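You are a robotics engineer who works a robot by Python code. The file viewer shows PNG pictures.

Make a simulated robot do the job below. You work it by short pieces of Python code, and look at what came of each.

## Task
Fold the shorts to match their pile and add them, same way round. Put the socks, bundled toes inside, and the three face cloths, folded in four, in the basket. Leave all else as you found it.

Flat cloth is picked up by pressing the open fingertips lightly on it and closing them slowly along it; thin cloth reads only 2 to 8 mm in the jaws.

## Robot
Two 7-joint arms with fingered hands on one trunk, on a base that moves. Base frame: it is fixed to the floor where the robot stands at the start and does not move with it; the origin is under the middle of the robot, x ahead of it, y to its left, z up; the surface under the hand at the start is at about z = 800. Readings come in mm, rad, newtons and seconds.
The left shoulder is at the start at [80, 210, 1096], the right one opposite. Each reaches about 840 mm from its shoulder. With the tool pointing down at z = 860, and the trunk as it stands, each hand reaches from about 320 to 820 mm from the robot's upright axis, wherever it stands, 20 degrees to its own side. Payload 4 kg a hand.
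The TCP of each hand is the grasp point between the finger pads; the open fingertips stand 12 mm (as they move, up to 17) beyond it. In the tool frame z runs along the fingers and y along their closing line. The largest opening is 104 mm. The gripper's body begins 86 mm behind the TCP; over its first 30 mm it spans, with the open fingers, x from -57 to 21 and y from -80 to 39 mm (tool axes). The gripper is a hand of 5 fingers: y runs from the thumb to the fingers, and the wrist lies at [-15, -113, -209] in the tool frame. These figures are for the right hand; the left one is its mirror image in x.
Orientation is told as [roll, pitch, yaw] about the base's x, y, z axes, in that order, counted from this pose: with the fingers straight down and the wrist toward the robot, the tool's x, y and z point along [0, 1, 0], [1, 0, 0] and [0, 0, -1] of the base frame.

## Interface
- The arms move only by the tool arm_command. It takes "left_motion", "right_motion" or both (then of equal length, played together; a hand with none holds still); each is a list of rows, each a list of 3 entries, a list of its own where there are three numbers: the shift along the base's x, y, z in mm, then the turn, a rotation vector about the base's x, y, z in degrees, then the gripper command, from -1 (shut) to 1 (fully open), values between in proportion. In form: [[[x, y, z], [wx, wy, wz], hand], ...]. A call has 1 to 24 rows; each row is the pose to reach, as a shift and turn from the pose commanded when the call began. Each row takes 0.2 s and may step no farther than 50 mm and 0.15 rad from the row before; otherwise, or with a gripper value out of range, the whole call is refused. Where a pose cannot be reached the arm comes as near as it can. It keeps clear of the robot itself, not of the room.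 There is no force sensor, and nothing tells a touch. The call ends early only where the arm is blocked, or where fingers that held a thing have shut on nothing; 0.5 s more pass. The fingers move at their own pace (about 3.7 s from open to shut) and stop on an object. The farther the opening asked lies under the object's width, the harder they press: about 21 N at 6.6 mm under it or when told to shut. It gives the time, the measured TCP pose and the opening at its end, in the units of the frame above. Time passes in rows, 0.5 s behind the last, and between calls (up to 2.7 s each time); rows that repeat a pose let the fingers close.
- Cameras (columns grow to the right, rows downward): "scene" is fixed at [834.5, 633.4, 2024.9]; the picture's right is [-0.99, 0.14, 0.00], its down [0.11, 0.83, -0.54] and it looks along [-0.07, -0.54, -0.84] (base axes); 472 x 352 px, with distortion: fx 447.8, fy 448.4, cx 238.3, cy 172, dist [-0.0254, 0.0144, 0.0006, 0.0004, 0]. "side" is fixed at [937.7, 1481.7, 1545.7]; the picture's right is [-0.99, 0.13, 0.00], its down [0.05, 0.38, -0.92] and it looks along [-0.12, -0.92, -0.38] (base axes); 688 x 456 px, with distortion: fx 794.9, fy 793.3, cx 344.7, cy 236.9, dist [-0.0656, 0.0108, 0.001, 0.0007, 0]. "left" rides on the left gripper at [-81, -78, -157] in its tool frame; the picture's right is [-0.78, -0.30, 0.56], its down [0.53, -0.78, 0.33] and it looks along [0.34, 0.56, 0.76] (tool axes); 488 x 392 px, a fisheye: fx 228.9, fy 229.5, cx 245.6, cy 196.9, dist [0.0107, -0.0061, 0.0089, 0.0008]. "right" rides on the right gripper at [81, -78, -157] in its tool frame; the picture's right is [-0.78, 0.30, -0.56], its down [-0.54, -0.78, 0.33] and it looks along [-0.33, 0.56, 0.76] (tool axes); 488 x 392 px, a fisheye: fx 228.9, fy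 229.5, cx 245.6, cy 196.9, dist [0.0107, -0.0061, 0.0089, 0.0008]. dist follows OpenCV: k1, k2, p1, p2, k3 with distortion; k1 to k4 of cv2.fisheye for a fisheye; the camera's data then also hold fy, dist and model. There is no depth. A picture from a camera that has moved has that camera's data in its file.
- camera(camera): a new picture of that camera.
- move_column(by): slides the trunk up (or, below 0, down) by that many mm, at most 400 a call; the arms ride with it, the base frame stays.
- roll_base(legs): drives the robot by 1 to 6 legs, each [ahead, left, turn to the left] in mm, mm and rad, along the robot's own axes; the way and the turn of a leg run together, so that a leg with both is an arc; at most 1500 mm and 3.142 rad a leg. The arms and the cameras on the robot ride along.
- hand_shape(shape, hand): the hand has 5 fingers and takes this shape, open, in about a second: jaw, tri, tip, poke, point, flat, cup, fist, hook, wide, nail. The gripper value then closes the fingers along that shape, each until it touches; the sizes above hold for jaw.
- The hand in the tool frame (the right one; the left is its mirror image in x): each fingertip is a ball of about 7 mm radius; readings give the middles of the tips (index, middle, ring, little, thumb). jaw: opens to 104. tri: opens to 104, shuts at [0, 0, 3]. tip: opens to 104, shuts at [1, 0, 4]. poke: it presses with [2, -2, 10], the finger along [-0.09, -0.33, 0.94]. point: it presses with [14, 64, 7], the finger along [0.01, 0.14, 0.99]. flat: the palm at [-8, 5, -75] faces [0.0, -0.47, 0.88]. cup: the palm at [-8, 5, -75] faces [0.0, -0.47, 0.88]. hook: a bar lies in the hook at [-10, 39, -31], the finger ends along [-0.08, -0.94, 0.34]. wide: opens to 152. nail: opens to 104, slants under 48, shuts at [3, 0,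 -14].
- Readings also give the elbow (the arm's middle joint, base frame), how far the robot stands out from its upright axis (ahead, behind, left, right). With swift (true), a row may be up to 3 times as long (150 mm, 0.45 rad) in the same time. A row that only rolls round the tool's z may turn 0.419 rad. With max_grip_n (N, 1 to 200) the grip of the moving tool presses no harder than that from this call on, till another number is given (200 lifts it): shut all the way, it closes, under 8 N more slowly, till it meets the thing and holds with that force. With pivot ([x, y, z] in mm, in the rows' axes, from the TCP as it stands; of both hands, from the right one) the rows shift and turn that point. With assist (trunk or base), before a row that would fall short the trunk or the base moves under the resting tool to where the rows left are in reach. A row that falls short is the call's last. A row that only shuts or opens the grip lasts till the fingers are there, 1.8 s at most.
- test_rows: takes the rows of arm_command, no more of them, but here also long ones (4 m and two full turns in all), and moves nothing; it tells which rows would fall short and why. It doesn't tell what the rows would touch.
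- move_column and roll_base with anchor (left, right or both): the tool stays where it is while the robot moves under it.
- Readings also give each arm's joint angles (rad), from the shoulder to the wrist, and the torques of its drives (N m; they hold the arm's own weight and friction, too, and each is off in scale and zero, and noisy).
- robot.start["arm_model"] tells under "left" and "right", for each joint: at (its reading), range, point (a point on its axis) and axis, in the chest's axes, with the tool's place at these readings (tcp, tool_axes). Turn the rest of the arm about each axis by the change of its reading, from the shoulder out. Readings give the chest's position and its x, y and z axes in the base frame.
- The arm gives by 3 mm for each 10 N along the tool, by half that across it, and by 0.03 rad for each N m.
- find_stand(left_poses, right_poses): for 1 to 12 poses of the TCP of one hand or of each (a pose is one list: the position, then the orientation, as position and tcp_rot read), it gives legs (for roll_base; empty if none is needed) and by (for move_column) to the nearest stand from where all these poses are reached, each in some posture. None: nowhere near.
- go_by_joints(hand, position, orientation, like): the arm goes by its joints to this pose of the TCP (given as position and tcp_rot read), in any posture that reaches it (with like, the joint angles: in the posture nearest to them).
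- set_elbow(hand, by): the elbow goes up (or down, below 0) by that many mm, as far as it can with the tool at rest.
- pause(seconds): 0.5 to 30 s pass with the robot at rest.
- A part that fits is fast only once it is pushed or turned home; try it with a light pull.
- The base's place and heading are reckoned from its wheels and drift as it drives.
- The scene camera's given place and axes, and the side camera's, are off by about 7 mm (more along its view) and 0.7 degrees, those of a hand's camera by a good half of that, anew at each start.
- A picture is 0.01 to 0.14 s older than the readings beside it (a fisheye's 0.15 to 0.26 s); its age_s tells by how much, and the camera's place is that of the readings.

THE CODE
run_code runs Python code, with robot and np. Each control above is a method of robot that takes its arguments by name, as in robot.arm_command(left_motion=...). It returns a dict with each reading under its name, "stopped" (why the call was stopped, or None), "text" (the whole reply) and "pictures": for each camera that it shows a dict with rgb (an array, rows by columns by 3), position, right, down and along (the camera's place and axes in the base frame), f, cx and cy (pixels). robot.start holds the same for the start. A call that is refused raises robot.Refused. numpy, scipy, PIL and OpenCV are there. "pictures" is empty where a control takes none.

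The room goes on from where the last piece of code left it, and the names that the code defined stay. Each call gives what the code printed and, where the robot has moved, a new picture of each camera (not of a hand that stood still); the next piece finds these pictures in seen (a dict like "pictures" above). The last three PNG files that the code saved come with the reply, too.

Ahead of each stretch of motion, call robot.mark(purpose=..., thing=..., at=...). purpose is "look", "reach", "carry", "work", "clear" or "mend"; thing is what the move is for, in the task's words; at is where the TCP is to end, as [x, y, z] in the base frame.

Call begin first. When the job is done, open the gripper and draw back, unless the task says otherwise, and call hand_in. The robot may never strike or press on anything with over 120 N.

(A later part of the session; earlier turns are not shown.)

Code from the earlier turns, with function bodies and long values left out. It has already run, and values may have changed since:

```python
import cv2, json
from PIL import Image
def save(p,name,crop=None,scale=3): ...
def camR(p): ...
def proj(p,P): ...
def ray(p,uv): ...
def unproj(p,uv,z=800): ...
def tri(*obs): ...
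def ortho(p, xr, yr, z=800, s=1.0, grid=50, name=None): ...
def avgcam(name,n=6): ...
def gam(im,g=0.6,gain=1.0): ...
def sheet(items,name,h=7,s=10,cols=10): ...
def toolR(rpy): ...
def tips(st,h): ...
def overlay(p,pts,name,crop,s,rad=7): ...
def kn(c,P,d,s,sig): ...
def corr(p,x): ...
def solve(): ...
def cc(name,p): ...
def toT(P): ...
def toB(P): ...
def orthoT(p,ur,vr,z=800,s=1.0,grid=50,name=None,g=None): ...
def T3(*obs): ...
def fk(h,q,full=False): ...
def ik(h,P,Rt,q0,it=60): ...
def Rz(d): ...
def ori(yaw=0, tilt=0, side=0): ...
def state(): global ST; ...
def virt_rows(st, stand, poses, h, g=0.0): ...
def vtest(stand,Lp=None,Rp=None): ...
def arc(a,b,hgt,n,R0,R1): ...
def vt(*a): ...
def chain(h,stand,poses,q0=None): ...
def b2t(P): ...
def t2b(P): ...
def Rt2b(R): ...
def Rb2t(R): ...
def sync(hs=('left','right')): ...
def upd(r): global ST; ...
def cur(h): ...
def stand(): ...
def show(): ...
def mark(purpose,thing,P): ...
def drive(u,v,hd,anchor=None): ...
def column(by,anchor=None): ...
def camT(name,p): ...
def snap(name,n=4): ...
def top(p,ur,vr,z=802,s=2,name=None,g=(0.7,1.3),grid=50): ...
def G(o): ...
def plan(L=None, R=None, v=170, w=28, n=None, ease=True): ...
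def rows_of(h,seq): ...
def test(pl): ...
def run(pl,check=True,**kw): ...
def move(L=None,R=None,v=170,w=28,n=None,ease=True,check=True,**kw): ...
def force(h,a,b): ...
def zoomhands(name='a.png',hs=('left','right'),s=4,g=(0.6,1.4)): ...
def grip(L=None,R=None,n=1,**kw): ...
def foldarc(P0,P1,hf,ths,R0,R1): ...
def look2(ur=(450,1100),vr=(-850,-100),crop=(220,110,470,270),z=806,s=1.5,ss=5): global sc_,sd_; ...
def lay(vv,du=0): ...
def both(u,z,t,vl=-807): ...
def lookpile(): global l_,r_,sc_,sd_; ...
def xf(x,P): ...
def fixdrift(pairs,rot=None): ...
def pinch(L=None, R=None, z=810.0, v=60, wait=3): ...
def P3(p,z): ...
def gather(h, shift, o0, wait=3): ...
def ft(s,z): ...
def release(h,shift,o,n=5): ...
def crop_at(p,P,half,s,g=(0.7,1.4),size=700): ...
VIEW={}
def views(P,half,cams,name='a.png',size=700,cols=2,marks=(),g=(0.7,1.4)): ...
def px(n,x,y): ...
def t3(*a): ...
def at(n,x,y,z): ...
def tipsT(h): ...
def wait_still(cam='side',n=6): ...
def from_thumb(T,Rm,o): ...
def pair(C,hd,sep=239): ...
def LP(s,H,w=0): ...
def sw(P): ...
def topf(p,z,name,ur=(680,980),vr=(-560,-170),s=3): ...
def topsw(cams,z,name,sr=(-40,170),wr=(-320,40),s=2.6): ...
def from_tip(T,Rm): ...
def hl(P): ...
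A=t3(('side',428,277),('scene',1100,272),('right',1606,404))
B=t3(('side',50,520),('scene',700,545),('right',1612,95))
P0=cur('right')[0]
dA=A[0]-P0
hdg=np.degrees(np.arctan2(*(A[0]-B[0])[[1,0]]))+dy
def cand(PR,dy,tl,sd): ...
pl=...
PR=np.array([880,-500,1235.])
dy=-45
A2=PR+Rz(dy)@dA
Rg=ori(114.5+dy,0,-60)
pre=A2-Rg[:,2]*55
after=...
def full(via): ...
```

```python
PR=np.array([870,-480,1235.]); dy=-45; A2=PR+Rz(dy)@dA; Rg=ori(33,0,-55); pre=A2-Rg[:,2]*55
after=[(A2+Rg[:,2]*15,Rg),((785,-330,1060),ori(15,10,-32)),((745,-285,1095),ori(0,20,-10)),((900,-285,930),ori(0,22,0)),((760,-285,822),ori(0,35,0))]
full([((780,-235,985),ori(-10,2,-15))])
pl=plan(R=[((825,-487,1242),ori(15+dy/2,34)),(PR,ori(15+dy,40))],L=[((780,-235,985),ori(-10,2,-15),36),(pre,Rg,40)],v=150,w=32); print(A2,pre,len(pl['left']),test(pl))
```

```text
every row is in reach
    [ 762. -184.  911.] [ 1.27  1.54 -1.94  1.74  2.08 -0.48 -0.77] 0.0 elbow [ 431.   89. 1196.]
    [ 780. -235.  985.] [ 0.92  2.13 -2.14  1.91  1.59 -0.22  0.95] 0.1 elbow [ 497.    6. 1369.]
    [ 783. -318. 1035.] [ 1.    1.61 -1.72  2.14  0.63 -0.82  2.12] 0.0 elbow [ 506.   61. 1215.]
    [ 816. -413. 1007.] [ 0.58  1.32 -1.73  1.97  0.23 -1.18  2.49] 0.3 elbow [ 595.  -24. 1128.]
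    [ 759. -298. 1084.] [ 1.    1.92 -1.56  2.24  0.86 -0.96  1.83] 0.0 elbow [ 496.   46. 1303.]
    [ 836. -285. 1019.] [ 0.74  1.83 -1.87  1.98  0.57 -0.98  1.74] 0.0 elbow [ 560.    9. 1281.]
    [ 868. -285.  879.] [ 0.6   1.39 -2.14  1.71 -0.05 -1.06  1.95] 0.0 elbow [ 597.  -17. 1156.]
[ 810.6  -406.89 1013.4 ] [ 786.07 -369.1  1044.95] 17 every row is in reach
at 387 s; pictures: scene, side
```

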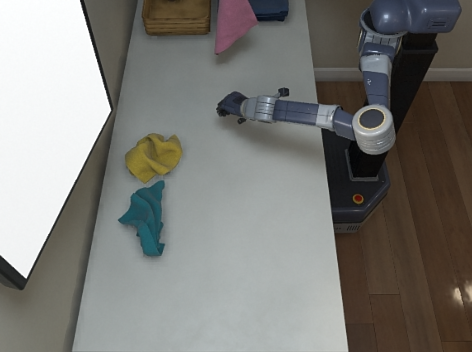

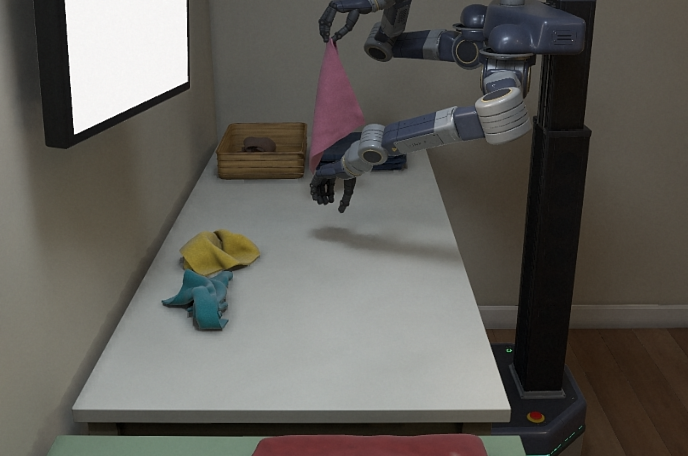

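```python
mark('reach','pink face cloth',pre)
run(pl); show()
sc_=snap('scene'); sd_=snap('side'); r_=snap('right'); l_=snap('left')
views(A2,110,[('side',sd_),('scene',sc_),('right',r_),('left',l_)],'a.png',size=750,g=(0.7,1.3))
```

```text
left tcp [ 785.8 -369.6 1044.9] err [-0.3 -0.5 -0. ] open 38.3 elbow [ 538.   -2. 1057.] q [ 0.77  1.07 -1.54  2.19  0.22 -1.3   2.23] tq [ 1.95  7.9   3.8   2.32 -1.16  0.59  0.27]
right tcp [ 870.9 -479.6 1234. ] err [ 0.9  0.4 -1. ] open 1.7 elbow [ 658. -681. 1284.] q [ 0.15  1.86 -1.42  1.57  0.47 -2.02  1.51] tq [ 0.8  12.46  3.94 -1.02 -1.16  0.3   0.17]
stand [ 292.5 -417.1    1.1 1200.5] t 391.3
at 393 s; pictures: scene, right, left, side, a.png
```

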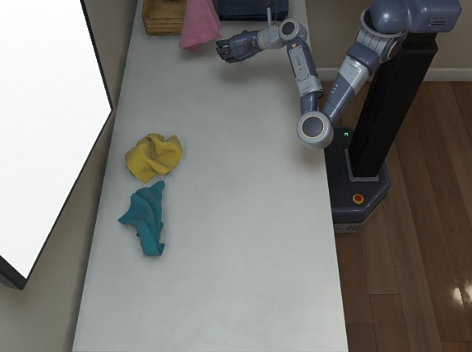

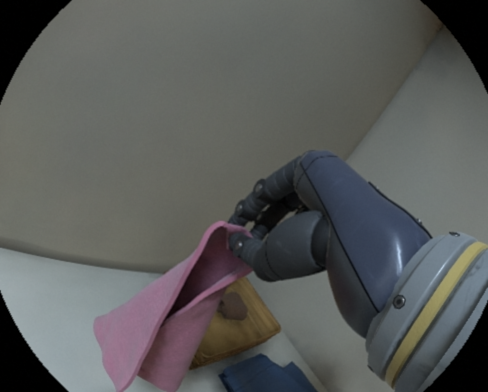

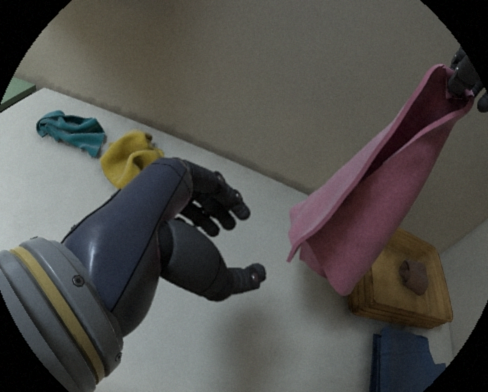

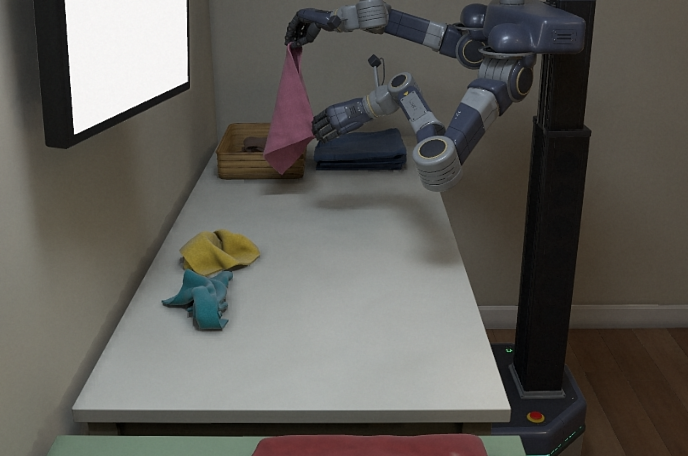

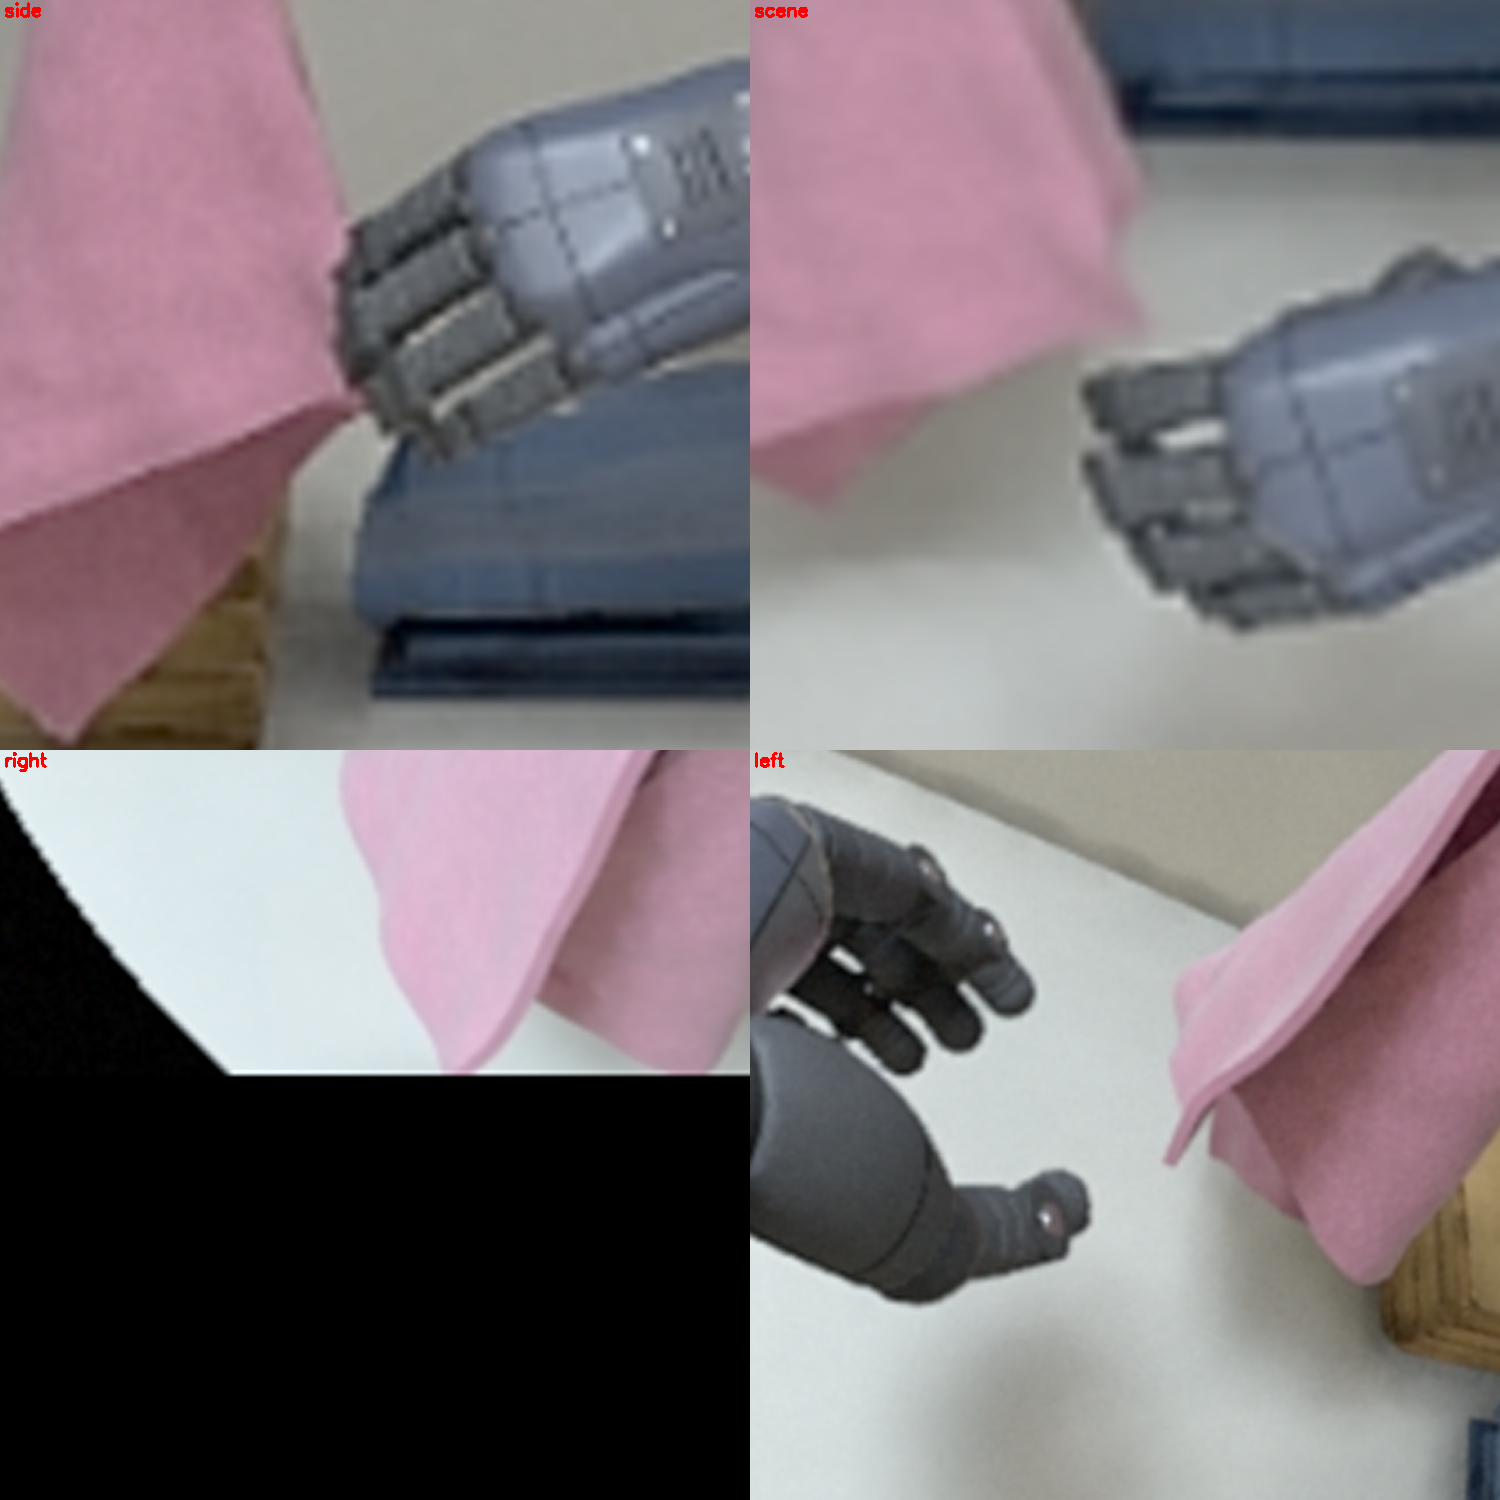

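```python
sc_=snap('scene'); sd_=snap('side'); r_=snap('right'); l_=snap('left')
views(A2,110,[('side',sd_),('scene',sc_),('right',r_),('left',l_)],'a.png',size=750,g=(0.7,1.3))
```

```text
at 393 s; pictures: a.png
```

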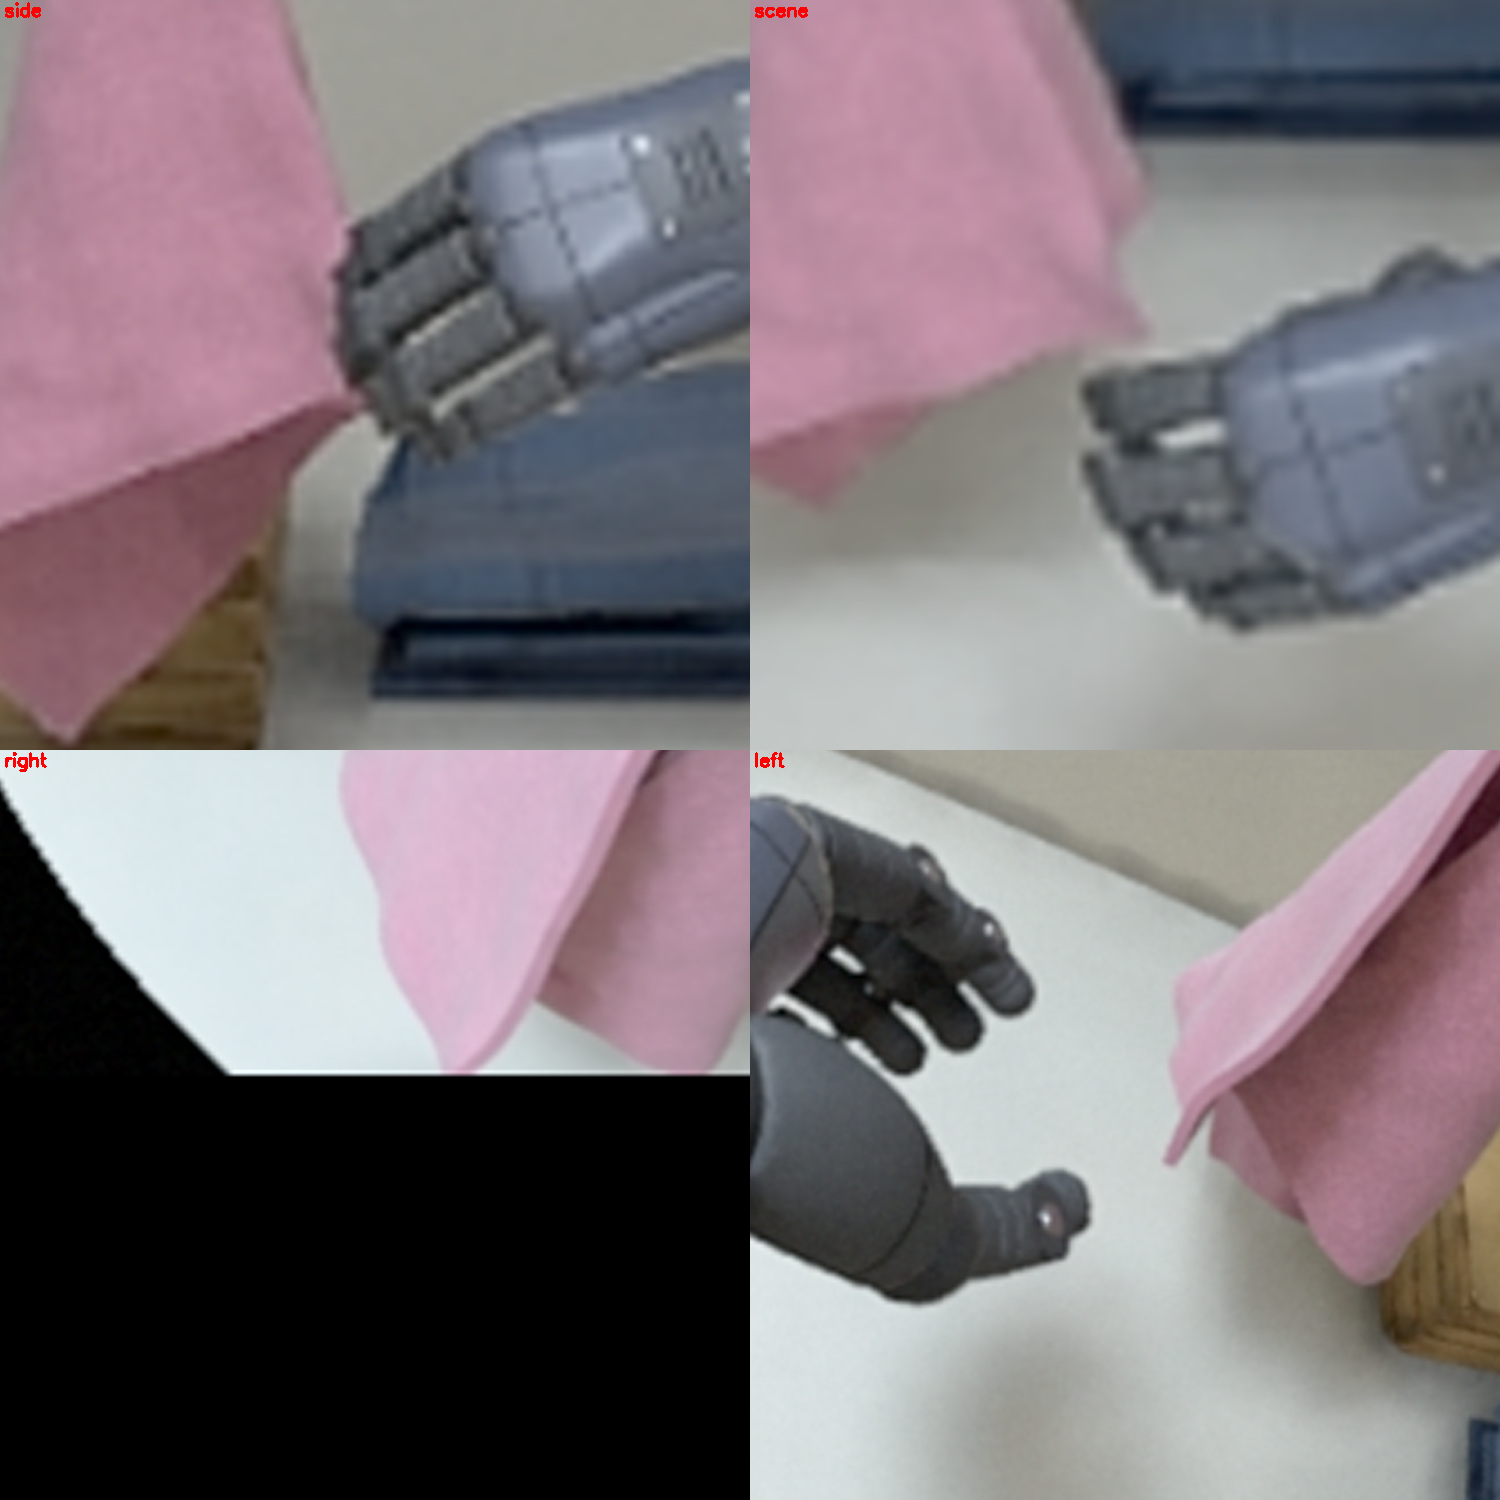

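```python
Ac=t3(('scene',1153,335),('left',1168,1163)); print(Ac)
print('check right',VIEW['right'][1]@np.r_[proj(r_,Ac[0]),1]+VIEW['right'][2], 'side',VIEW['side'][1]@np.r_[proj(sd_,Ac[0]),1])
print('bottom edge',t3(('side',260,410),('scene',1060,350),('right',385,965)))
print('bottom edge2',t3(('side',130,475),('scene',930,405)))
print('top edge',t3(('scene',1108,255),('left',1240,1075)))
print('top edge2',t3(('right',540,985),('left',1260,1060)))
```

```text
(array([ 802.9, -421.7, 1014.8]), [0.1, 0.1])
check right [ 441.93 1143.44] side [403.16 357.25]
bottom edge (array([ 843.3, -425.5, 1002.5]), [4.9, 13.6, 11.6])
bottom edge2 (array([ 877.6, -438.8,  974.2]), [7.8, 7.8])
top edge (array([ 815.7, -424.2, 1044.2]), [2.5, 2.5])
top edge2 (array([ 836.7, -446.5, 1035.2]), [7.9, 7.9])
at 393 s; pictures: none, as the robot has not moved
```

```python
Pg=np.array([825,-424,1025.]); Rg=ori(38,0,-57)
mark('reach','pink face cloth',Pg)
move(L=[((803,-408,1034),ori(36,0,-56),38),(Pg,Rg,34)],v=70)
l_=snap('left'); sc_=snap('scene'); l0_=l_
run({'left':gather('left',(0,0,0),34,wait=1)},check=False); show()
sc_=snap('scene'); sd_=snap('side'); r_=snap('right'); l_=snap('left')
views(Pg,70,[('before',l0_),('scene',sc_),('right',r_),('left',l_)],'a.png',size=700,g=(0.7,1.3))
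```

```text
left tcp [ 824.8 -424.2 1025.3] err [-0.2 -0.2  0.3] open 5.0 elbow [ 583.  -64. 1044.] q [ 0.47  1.03 -1.5   1.96  0.05 -1.37  2.38] tq [ 1.41  9.36  4.12  2.7  -1.11  0.4   0.22]
right tcp [ 871.2 -480.2 1234.2] err [ 1.2 -0.2 -0.8] open 1.7 elbow [ 658. -681. 1284.] q [ 0.16  1.86 -1.42  1.57  0.47 -2.02  1.51] tq [ 0.19 12.15  4.05 -1.16 -1.26  0.1   0.15]
stand [ 292.5 -417.1    1.1 1200.6] t 398.5
at 399 s; pictures: scene, left, side, a.png
```

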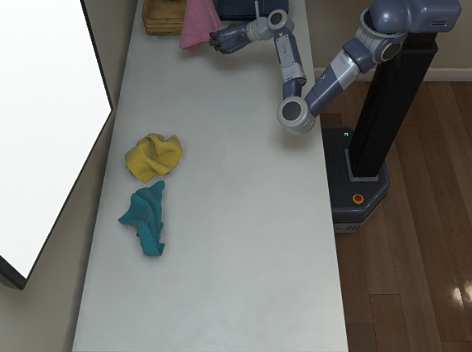

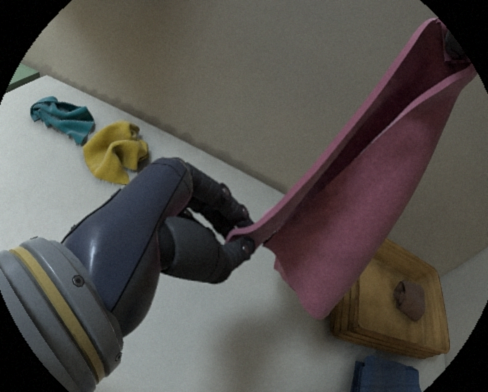

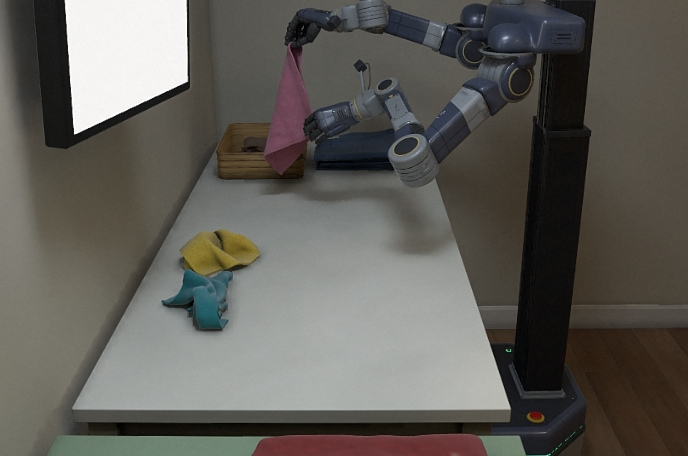

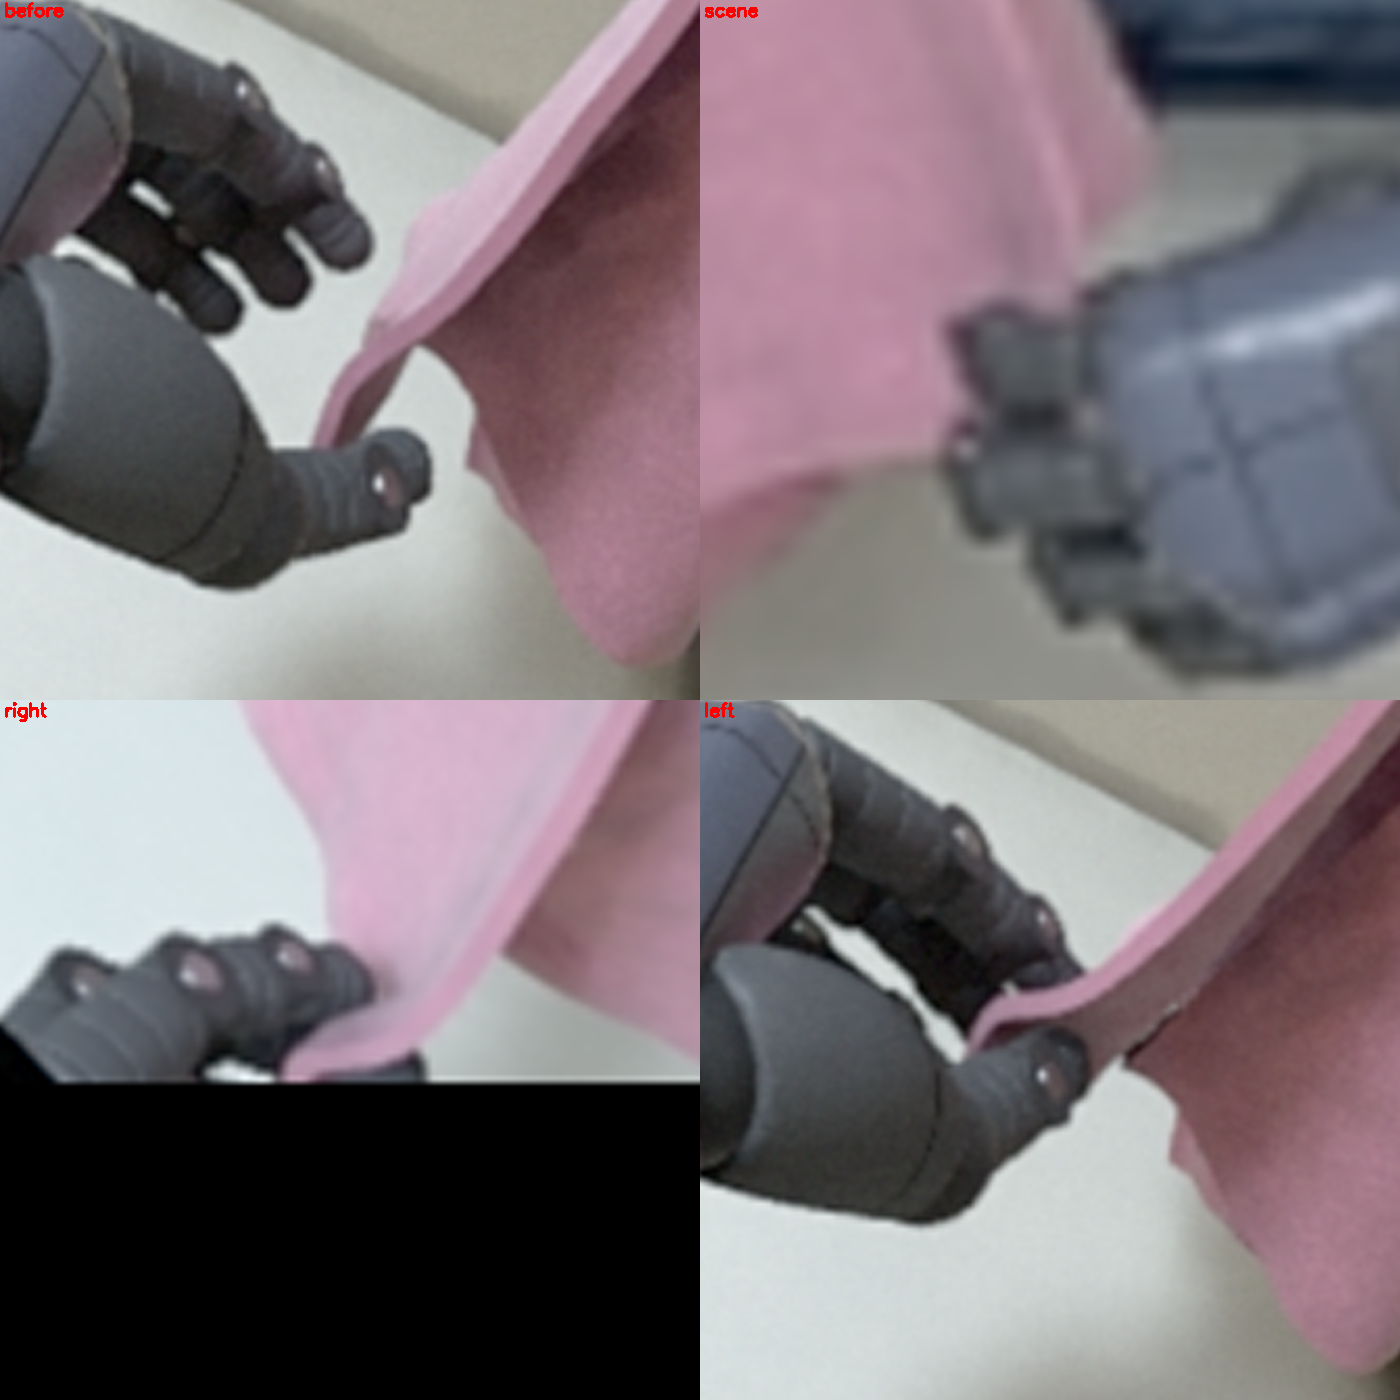

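```python
PL0,_=cur('left'); PR0,_=cur('right'); d0=PL0-PR0; d1=np.array([0,232,0.])
Lw=[];Rw=[]
for f in (0.25,0.5,0.75,1.0):
    d=d0/np.linalg.norm(d0)*(1-f)+d1/232*f; d*=(222+10*f)/np.linalg.norm(d)
    PR=PR0+(np.array([755,-510,1095.])-PR0)*f
    Rw.append((PR,ori(-30+40*f,40-20*f,12*f))); Lw.append((PR+d,ori(38-48*f,20*f,-57+45*f)))
pl=plan(L=Lw,R=Rw,v=130,w=24); print(len(pl['left']),[round(np.linalg.norm(a[0]-b[0])) for a,b in zip(pl['left'],pl['right'])])
mark('work','pink face cloth',Rw[-1][0])
run(pl); show()
sc_=snap('scene'); sd_=snap('side'); r_=snap('right'); l_=snap('left')
views((755,-395,980),220,[('side',sd_),('scene',sc_),('right',r_),('left',l_)],'a.png',size=800,g=(0.7,1.3))
```

```text
15 [223, 224, 224, 224, 225, 225, 226, 227, 228, 229, 230, 229, 230, 231, 232]
left tcp [ 754.7 -278.3 1095. ] err [-0.3 -0.3  0. ] open 1.7 elbow [ 456.   79. 1255.] q [ 1.18  1.76 -1.44  2.23  1.   -0.84  1.24] tq [ 1.37  7.86  4.06 -1.4  -0.86  0.47  0.28]
right tcp [ 755.6 -509.7 1094.7] err [ 0.6  0.3 -0.3] open 2.0 elbow [ 532. -872. 1136.] q [ 0.97  1.37 -1.24  2.26  0.84 -1.28  1.11] tq [ 1.19  7.9   4.02 -0.18 -0.9   0.87  0.13]
stand [ 292.5 -417.1    1.1 1201.1] t 402.6
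at 404 s; pictures: scene, right, left, side, a.png
```

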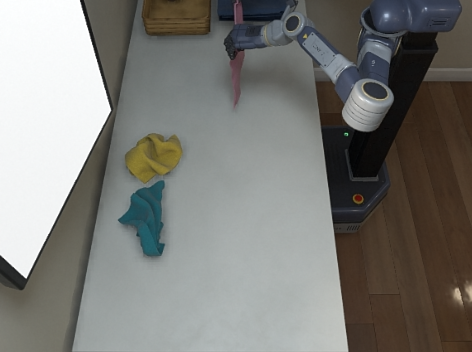

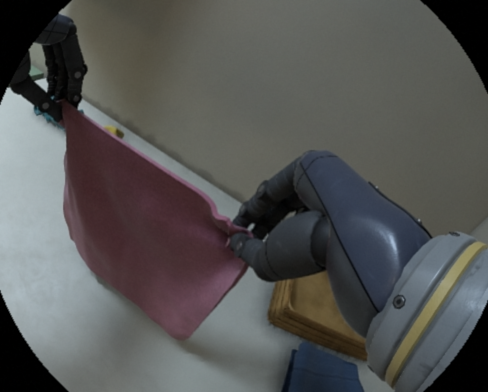

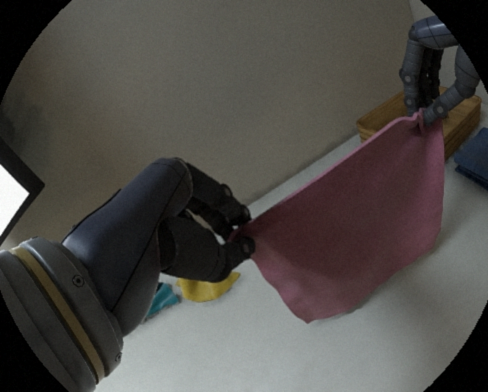

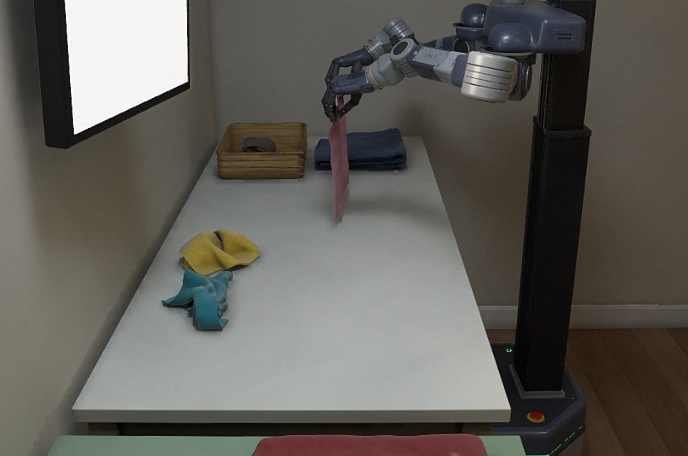

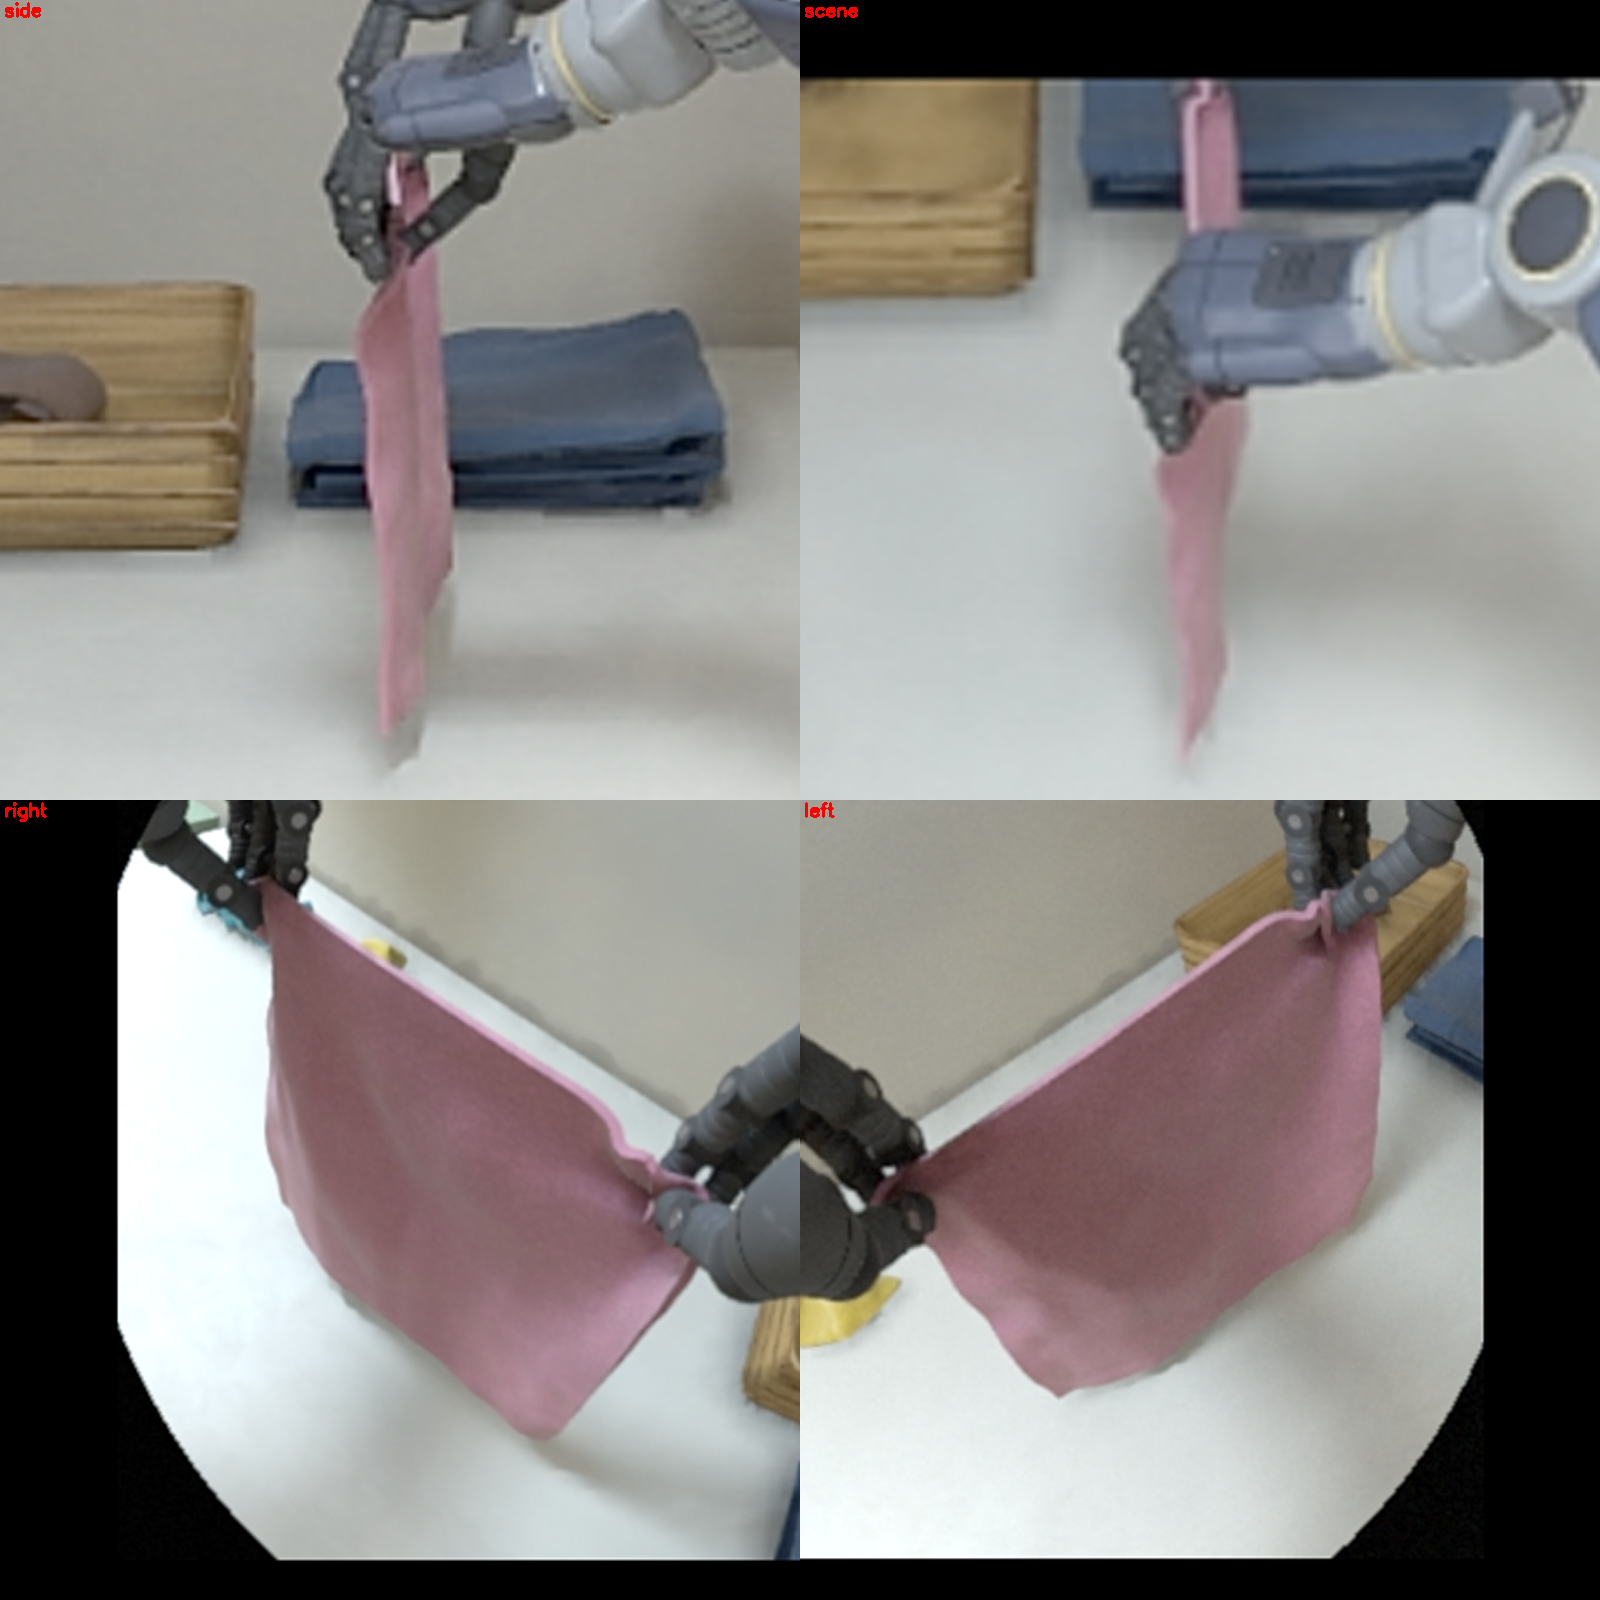

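```python
sc_=snap('scene'); sd_=snap('side'); r_=snap('right',6); l_=snap('left',6)
BL=t3(('side',385,738),('scene',1183,762),('left',1060,1397),('right',290,1205)); BR=t3(('side',452,570),('right',545,1440),('left',1355,1215)); print(BL,BR,np.linalg.norm(BL[0]-BR[0]))
O=np.array([755,-250,803.]); E=np.array([1.,0,0]); W=np.array([0,1.,0])
def plane_view(cams,u,name,vr=(-560,-220),zr=(790,1150),s=2.6):
    ims=[]; Z,V=np.meshgrid(np.arange(zr[1],zr[0],-1/s),np.arange(vr[1],vr[0],-1/s),indexing='ij'); P=np.stack([np.full_like(Z,u),V,Z],-1)
    for n,p in cams:
        uv=proj(p,P).astype(np.float32); im=cv2.remap(gam(p['rgbf'],0.6,1.4),uv[...,0],uv[...,1],cv2.INTER_CUBIC); ov=im.copy()
        for a in range(int(np.ceil(zr[0]/20)*20),zr[1],20):
            y=int((zr[1]-a)*s); cv2.line(ov,(0,y),(im.shape[1],y),(255,255,255),1)
            for q in(im,ov): cv2.putText(q,str(a),(2,y-2),0,0.4,(255,0,0),1)
        for a in range(int(np.ceil(vr[0]/20)*20),vr[1],20):
            x=int((vr[1]-a)*s); cv2.line(ov,(x,0),(x,im.shape[0]),(255,255,255),1)
            for q in(im,ov): cv2.putText(q,str(a),(x+2,12),0,0.4,(255,0,0),1)
        ims.append(cv2.addWeighted(im,0.7,ov,0.3,0))
    Image.fromarray(np.hstack(ims)).save(name)
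plane_view([('left',l_),('right',r_)],754,'a.png')
```

```text
(array([ 764.4, -270.6,  829.9]), [2.2, 1.3, 3.1, 3.0]) (array([ 731.3, -535.4,  834.9]), [4.5, 4.9, 3.6]) 266.9075682703658
at 404 s; pictures: a.png
```

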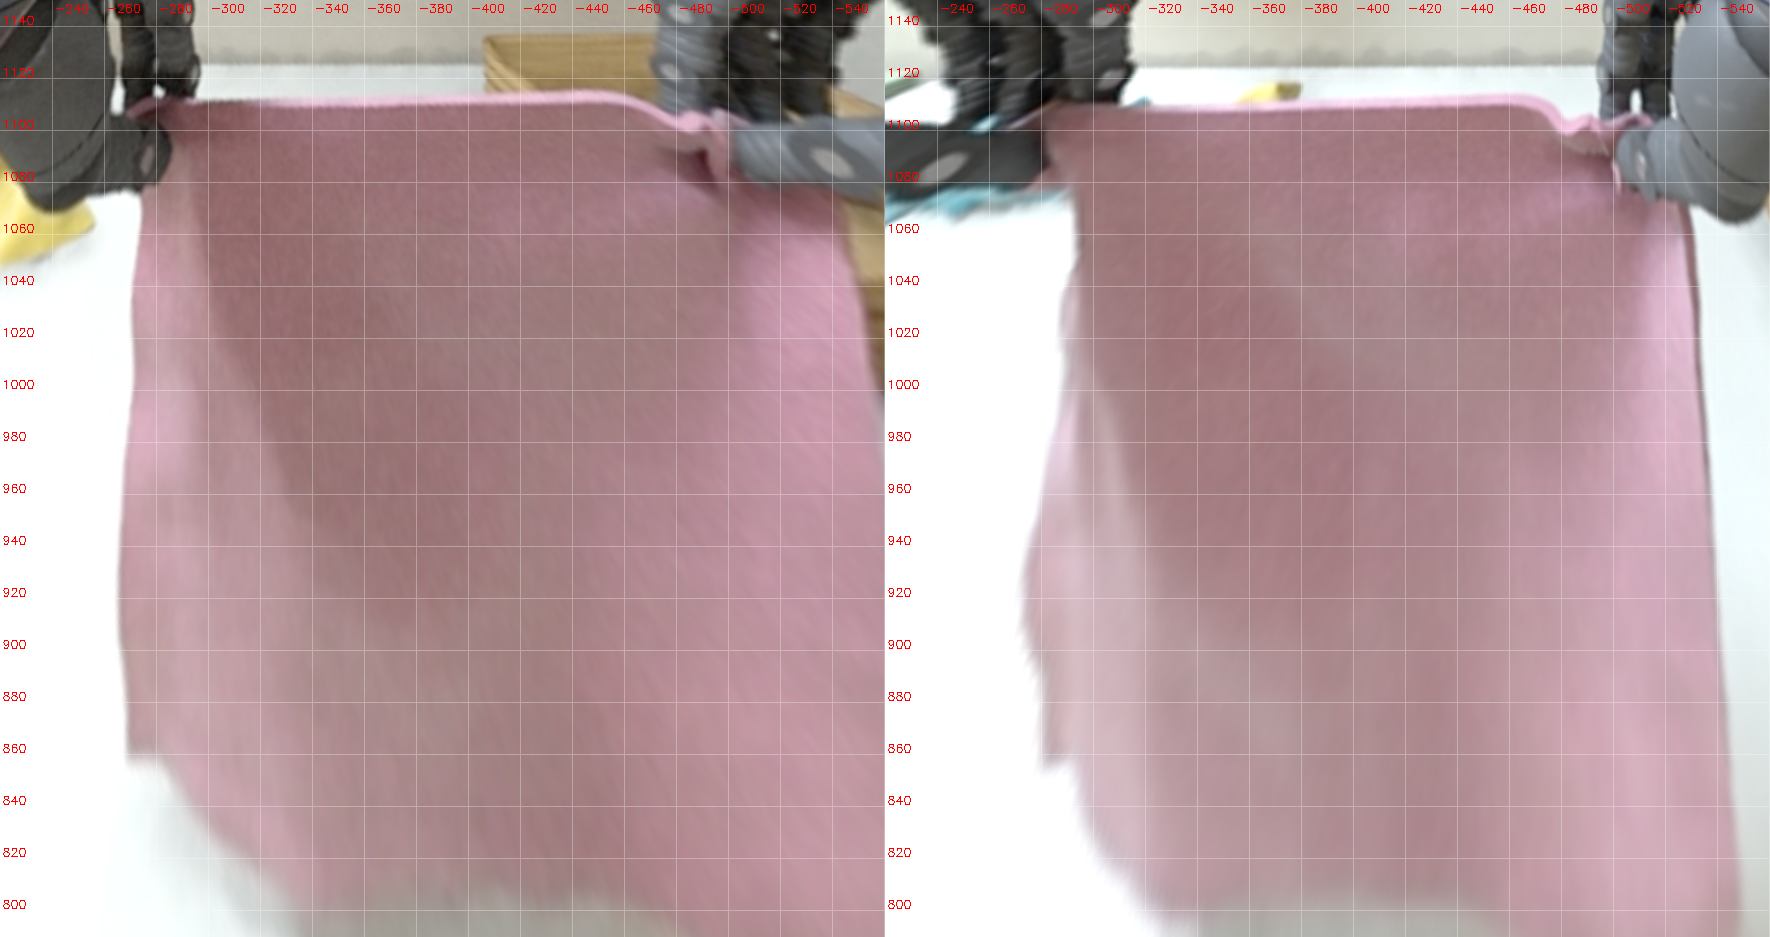

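```python
O=np.array([755,-278,803.])
path=[(8,273,-236),(32,257,-240),(66,228,-242),(150,144,-242),(174,120,-242)]
Lw=[(LP(s,H),ori(-10+6*i/4,20,-12+8*i/4)) for i,(s,H,w) in enumerate(path)]; Rw=[(LP(s,H,w),ori(10-6*i/4,20,12-8*i/4)) for i,(s,H,w) in enumerate(path)]
mark('work','pink face cloth',Rw[-1][0])
move(L=Lw,R=Rw,v=90); show()
sc_=snap('scene'); sd_=snap('side'); r_=snap('right'); l_=snap('left')
views((870,-400,850),200,[('side',sd_),('scene',sc_),('right',r_),('left',l_)],'a.png',size=700,g=(0.7,1.3))
topsw([('scene',sc_),('right',r_),('left',l_),('side',sd_)],802,'b.png',sr=(-10,210))
```

```text
left tcp [ 927.7 -280.9  922.3] err [-1.3 -2.9 -0.7] open 1.7 elbow [ 578.    2. 1138.] q [ 0.68  1.35 -1.77  1.54  0.4  -0.77  1.33] tq [ 3.74 12.49  5.31  0.05 -1.15 -0.65  0.18]
right tcp [ 928.8 -518.5  921.4] err [-0.2  1.5 -1.6] open 2.0 elbow [ 574. -805. 1067.] q [ 0.69  1.11 -1.55  1.56  0.3  -0.91  1.11] tq [ 3.02 11.16  5.06  1.71 -1.23 -0.21 -0.01]
stand [ 292.5 -417.1    1.1 1200.3] t 407.6
at 408 s; pictures: scene, right, left, side, a.png, b.png
```

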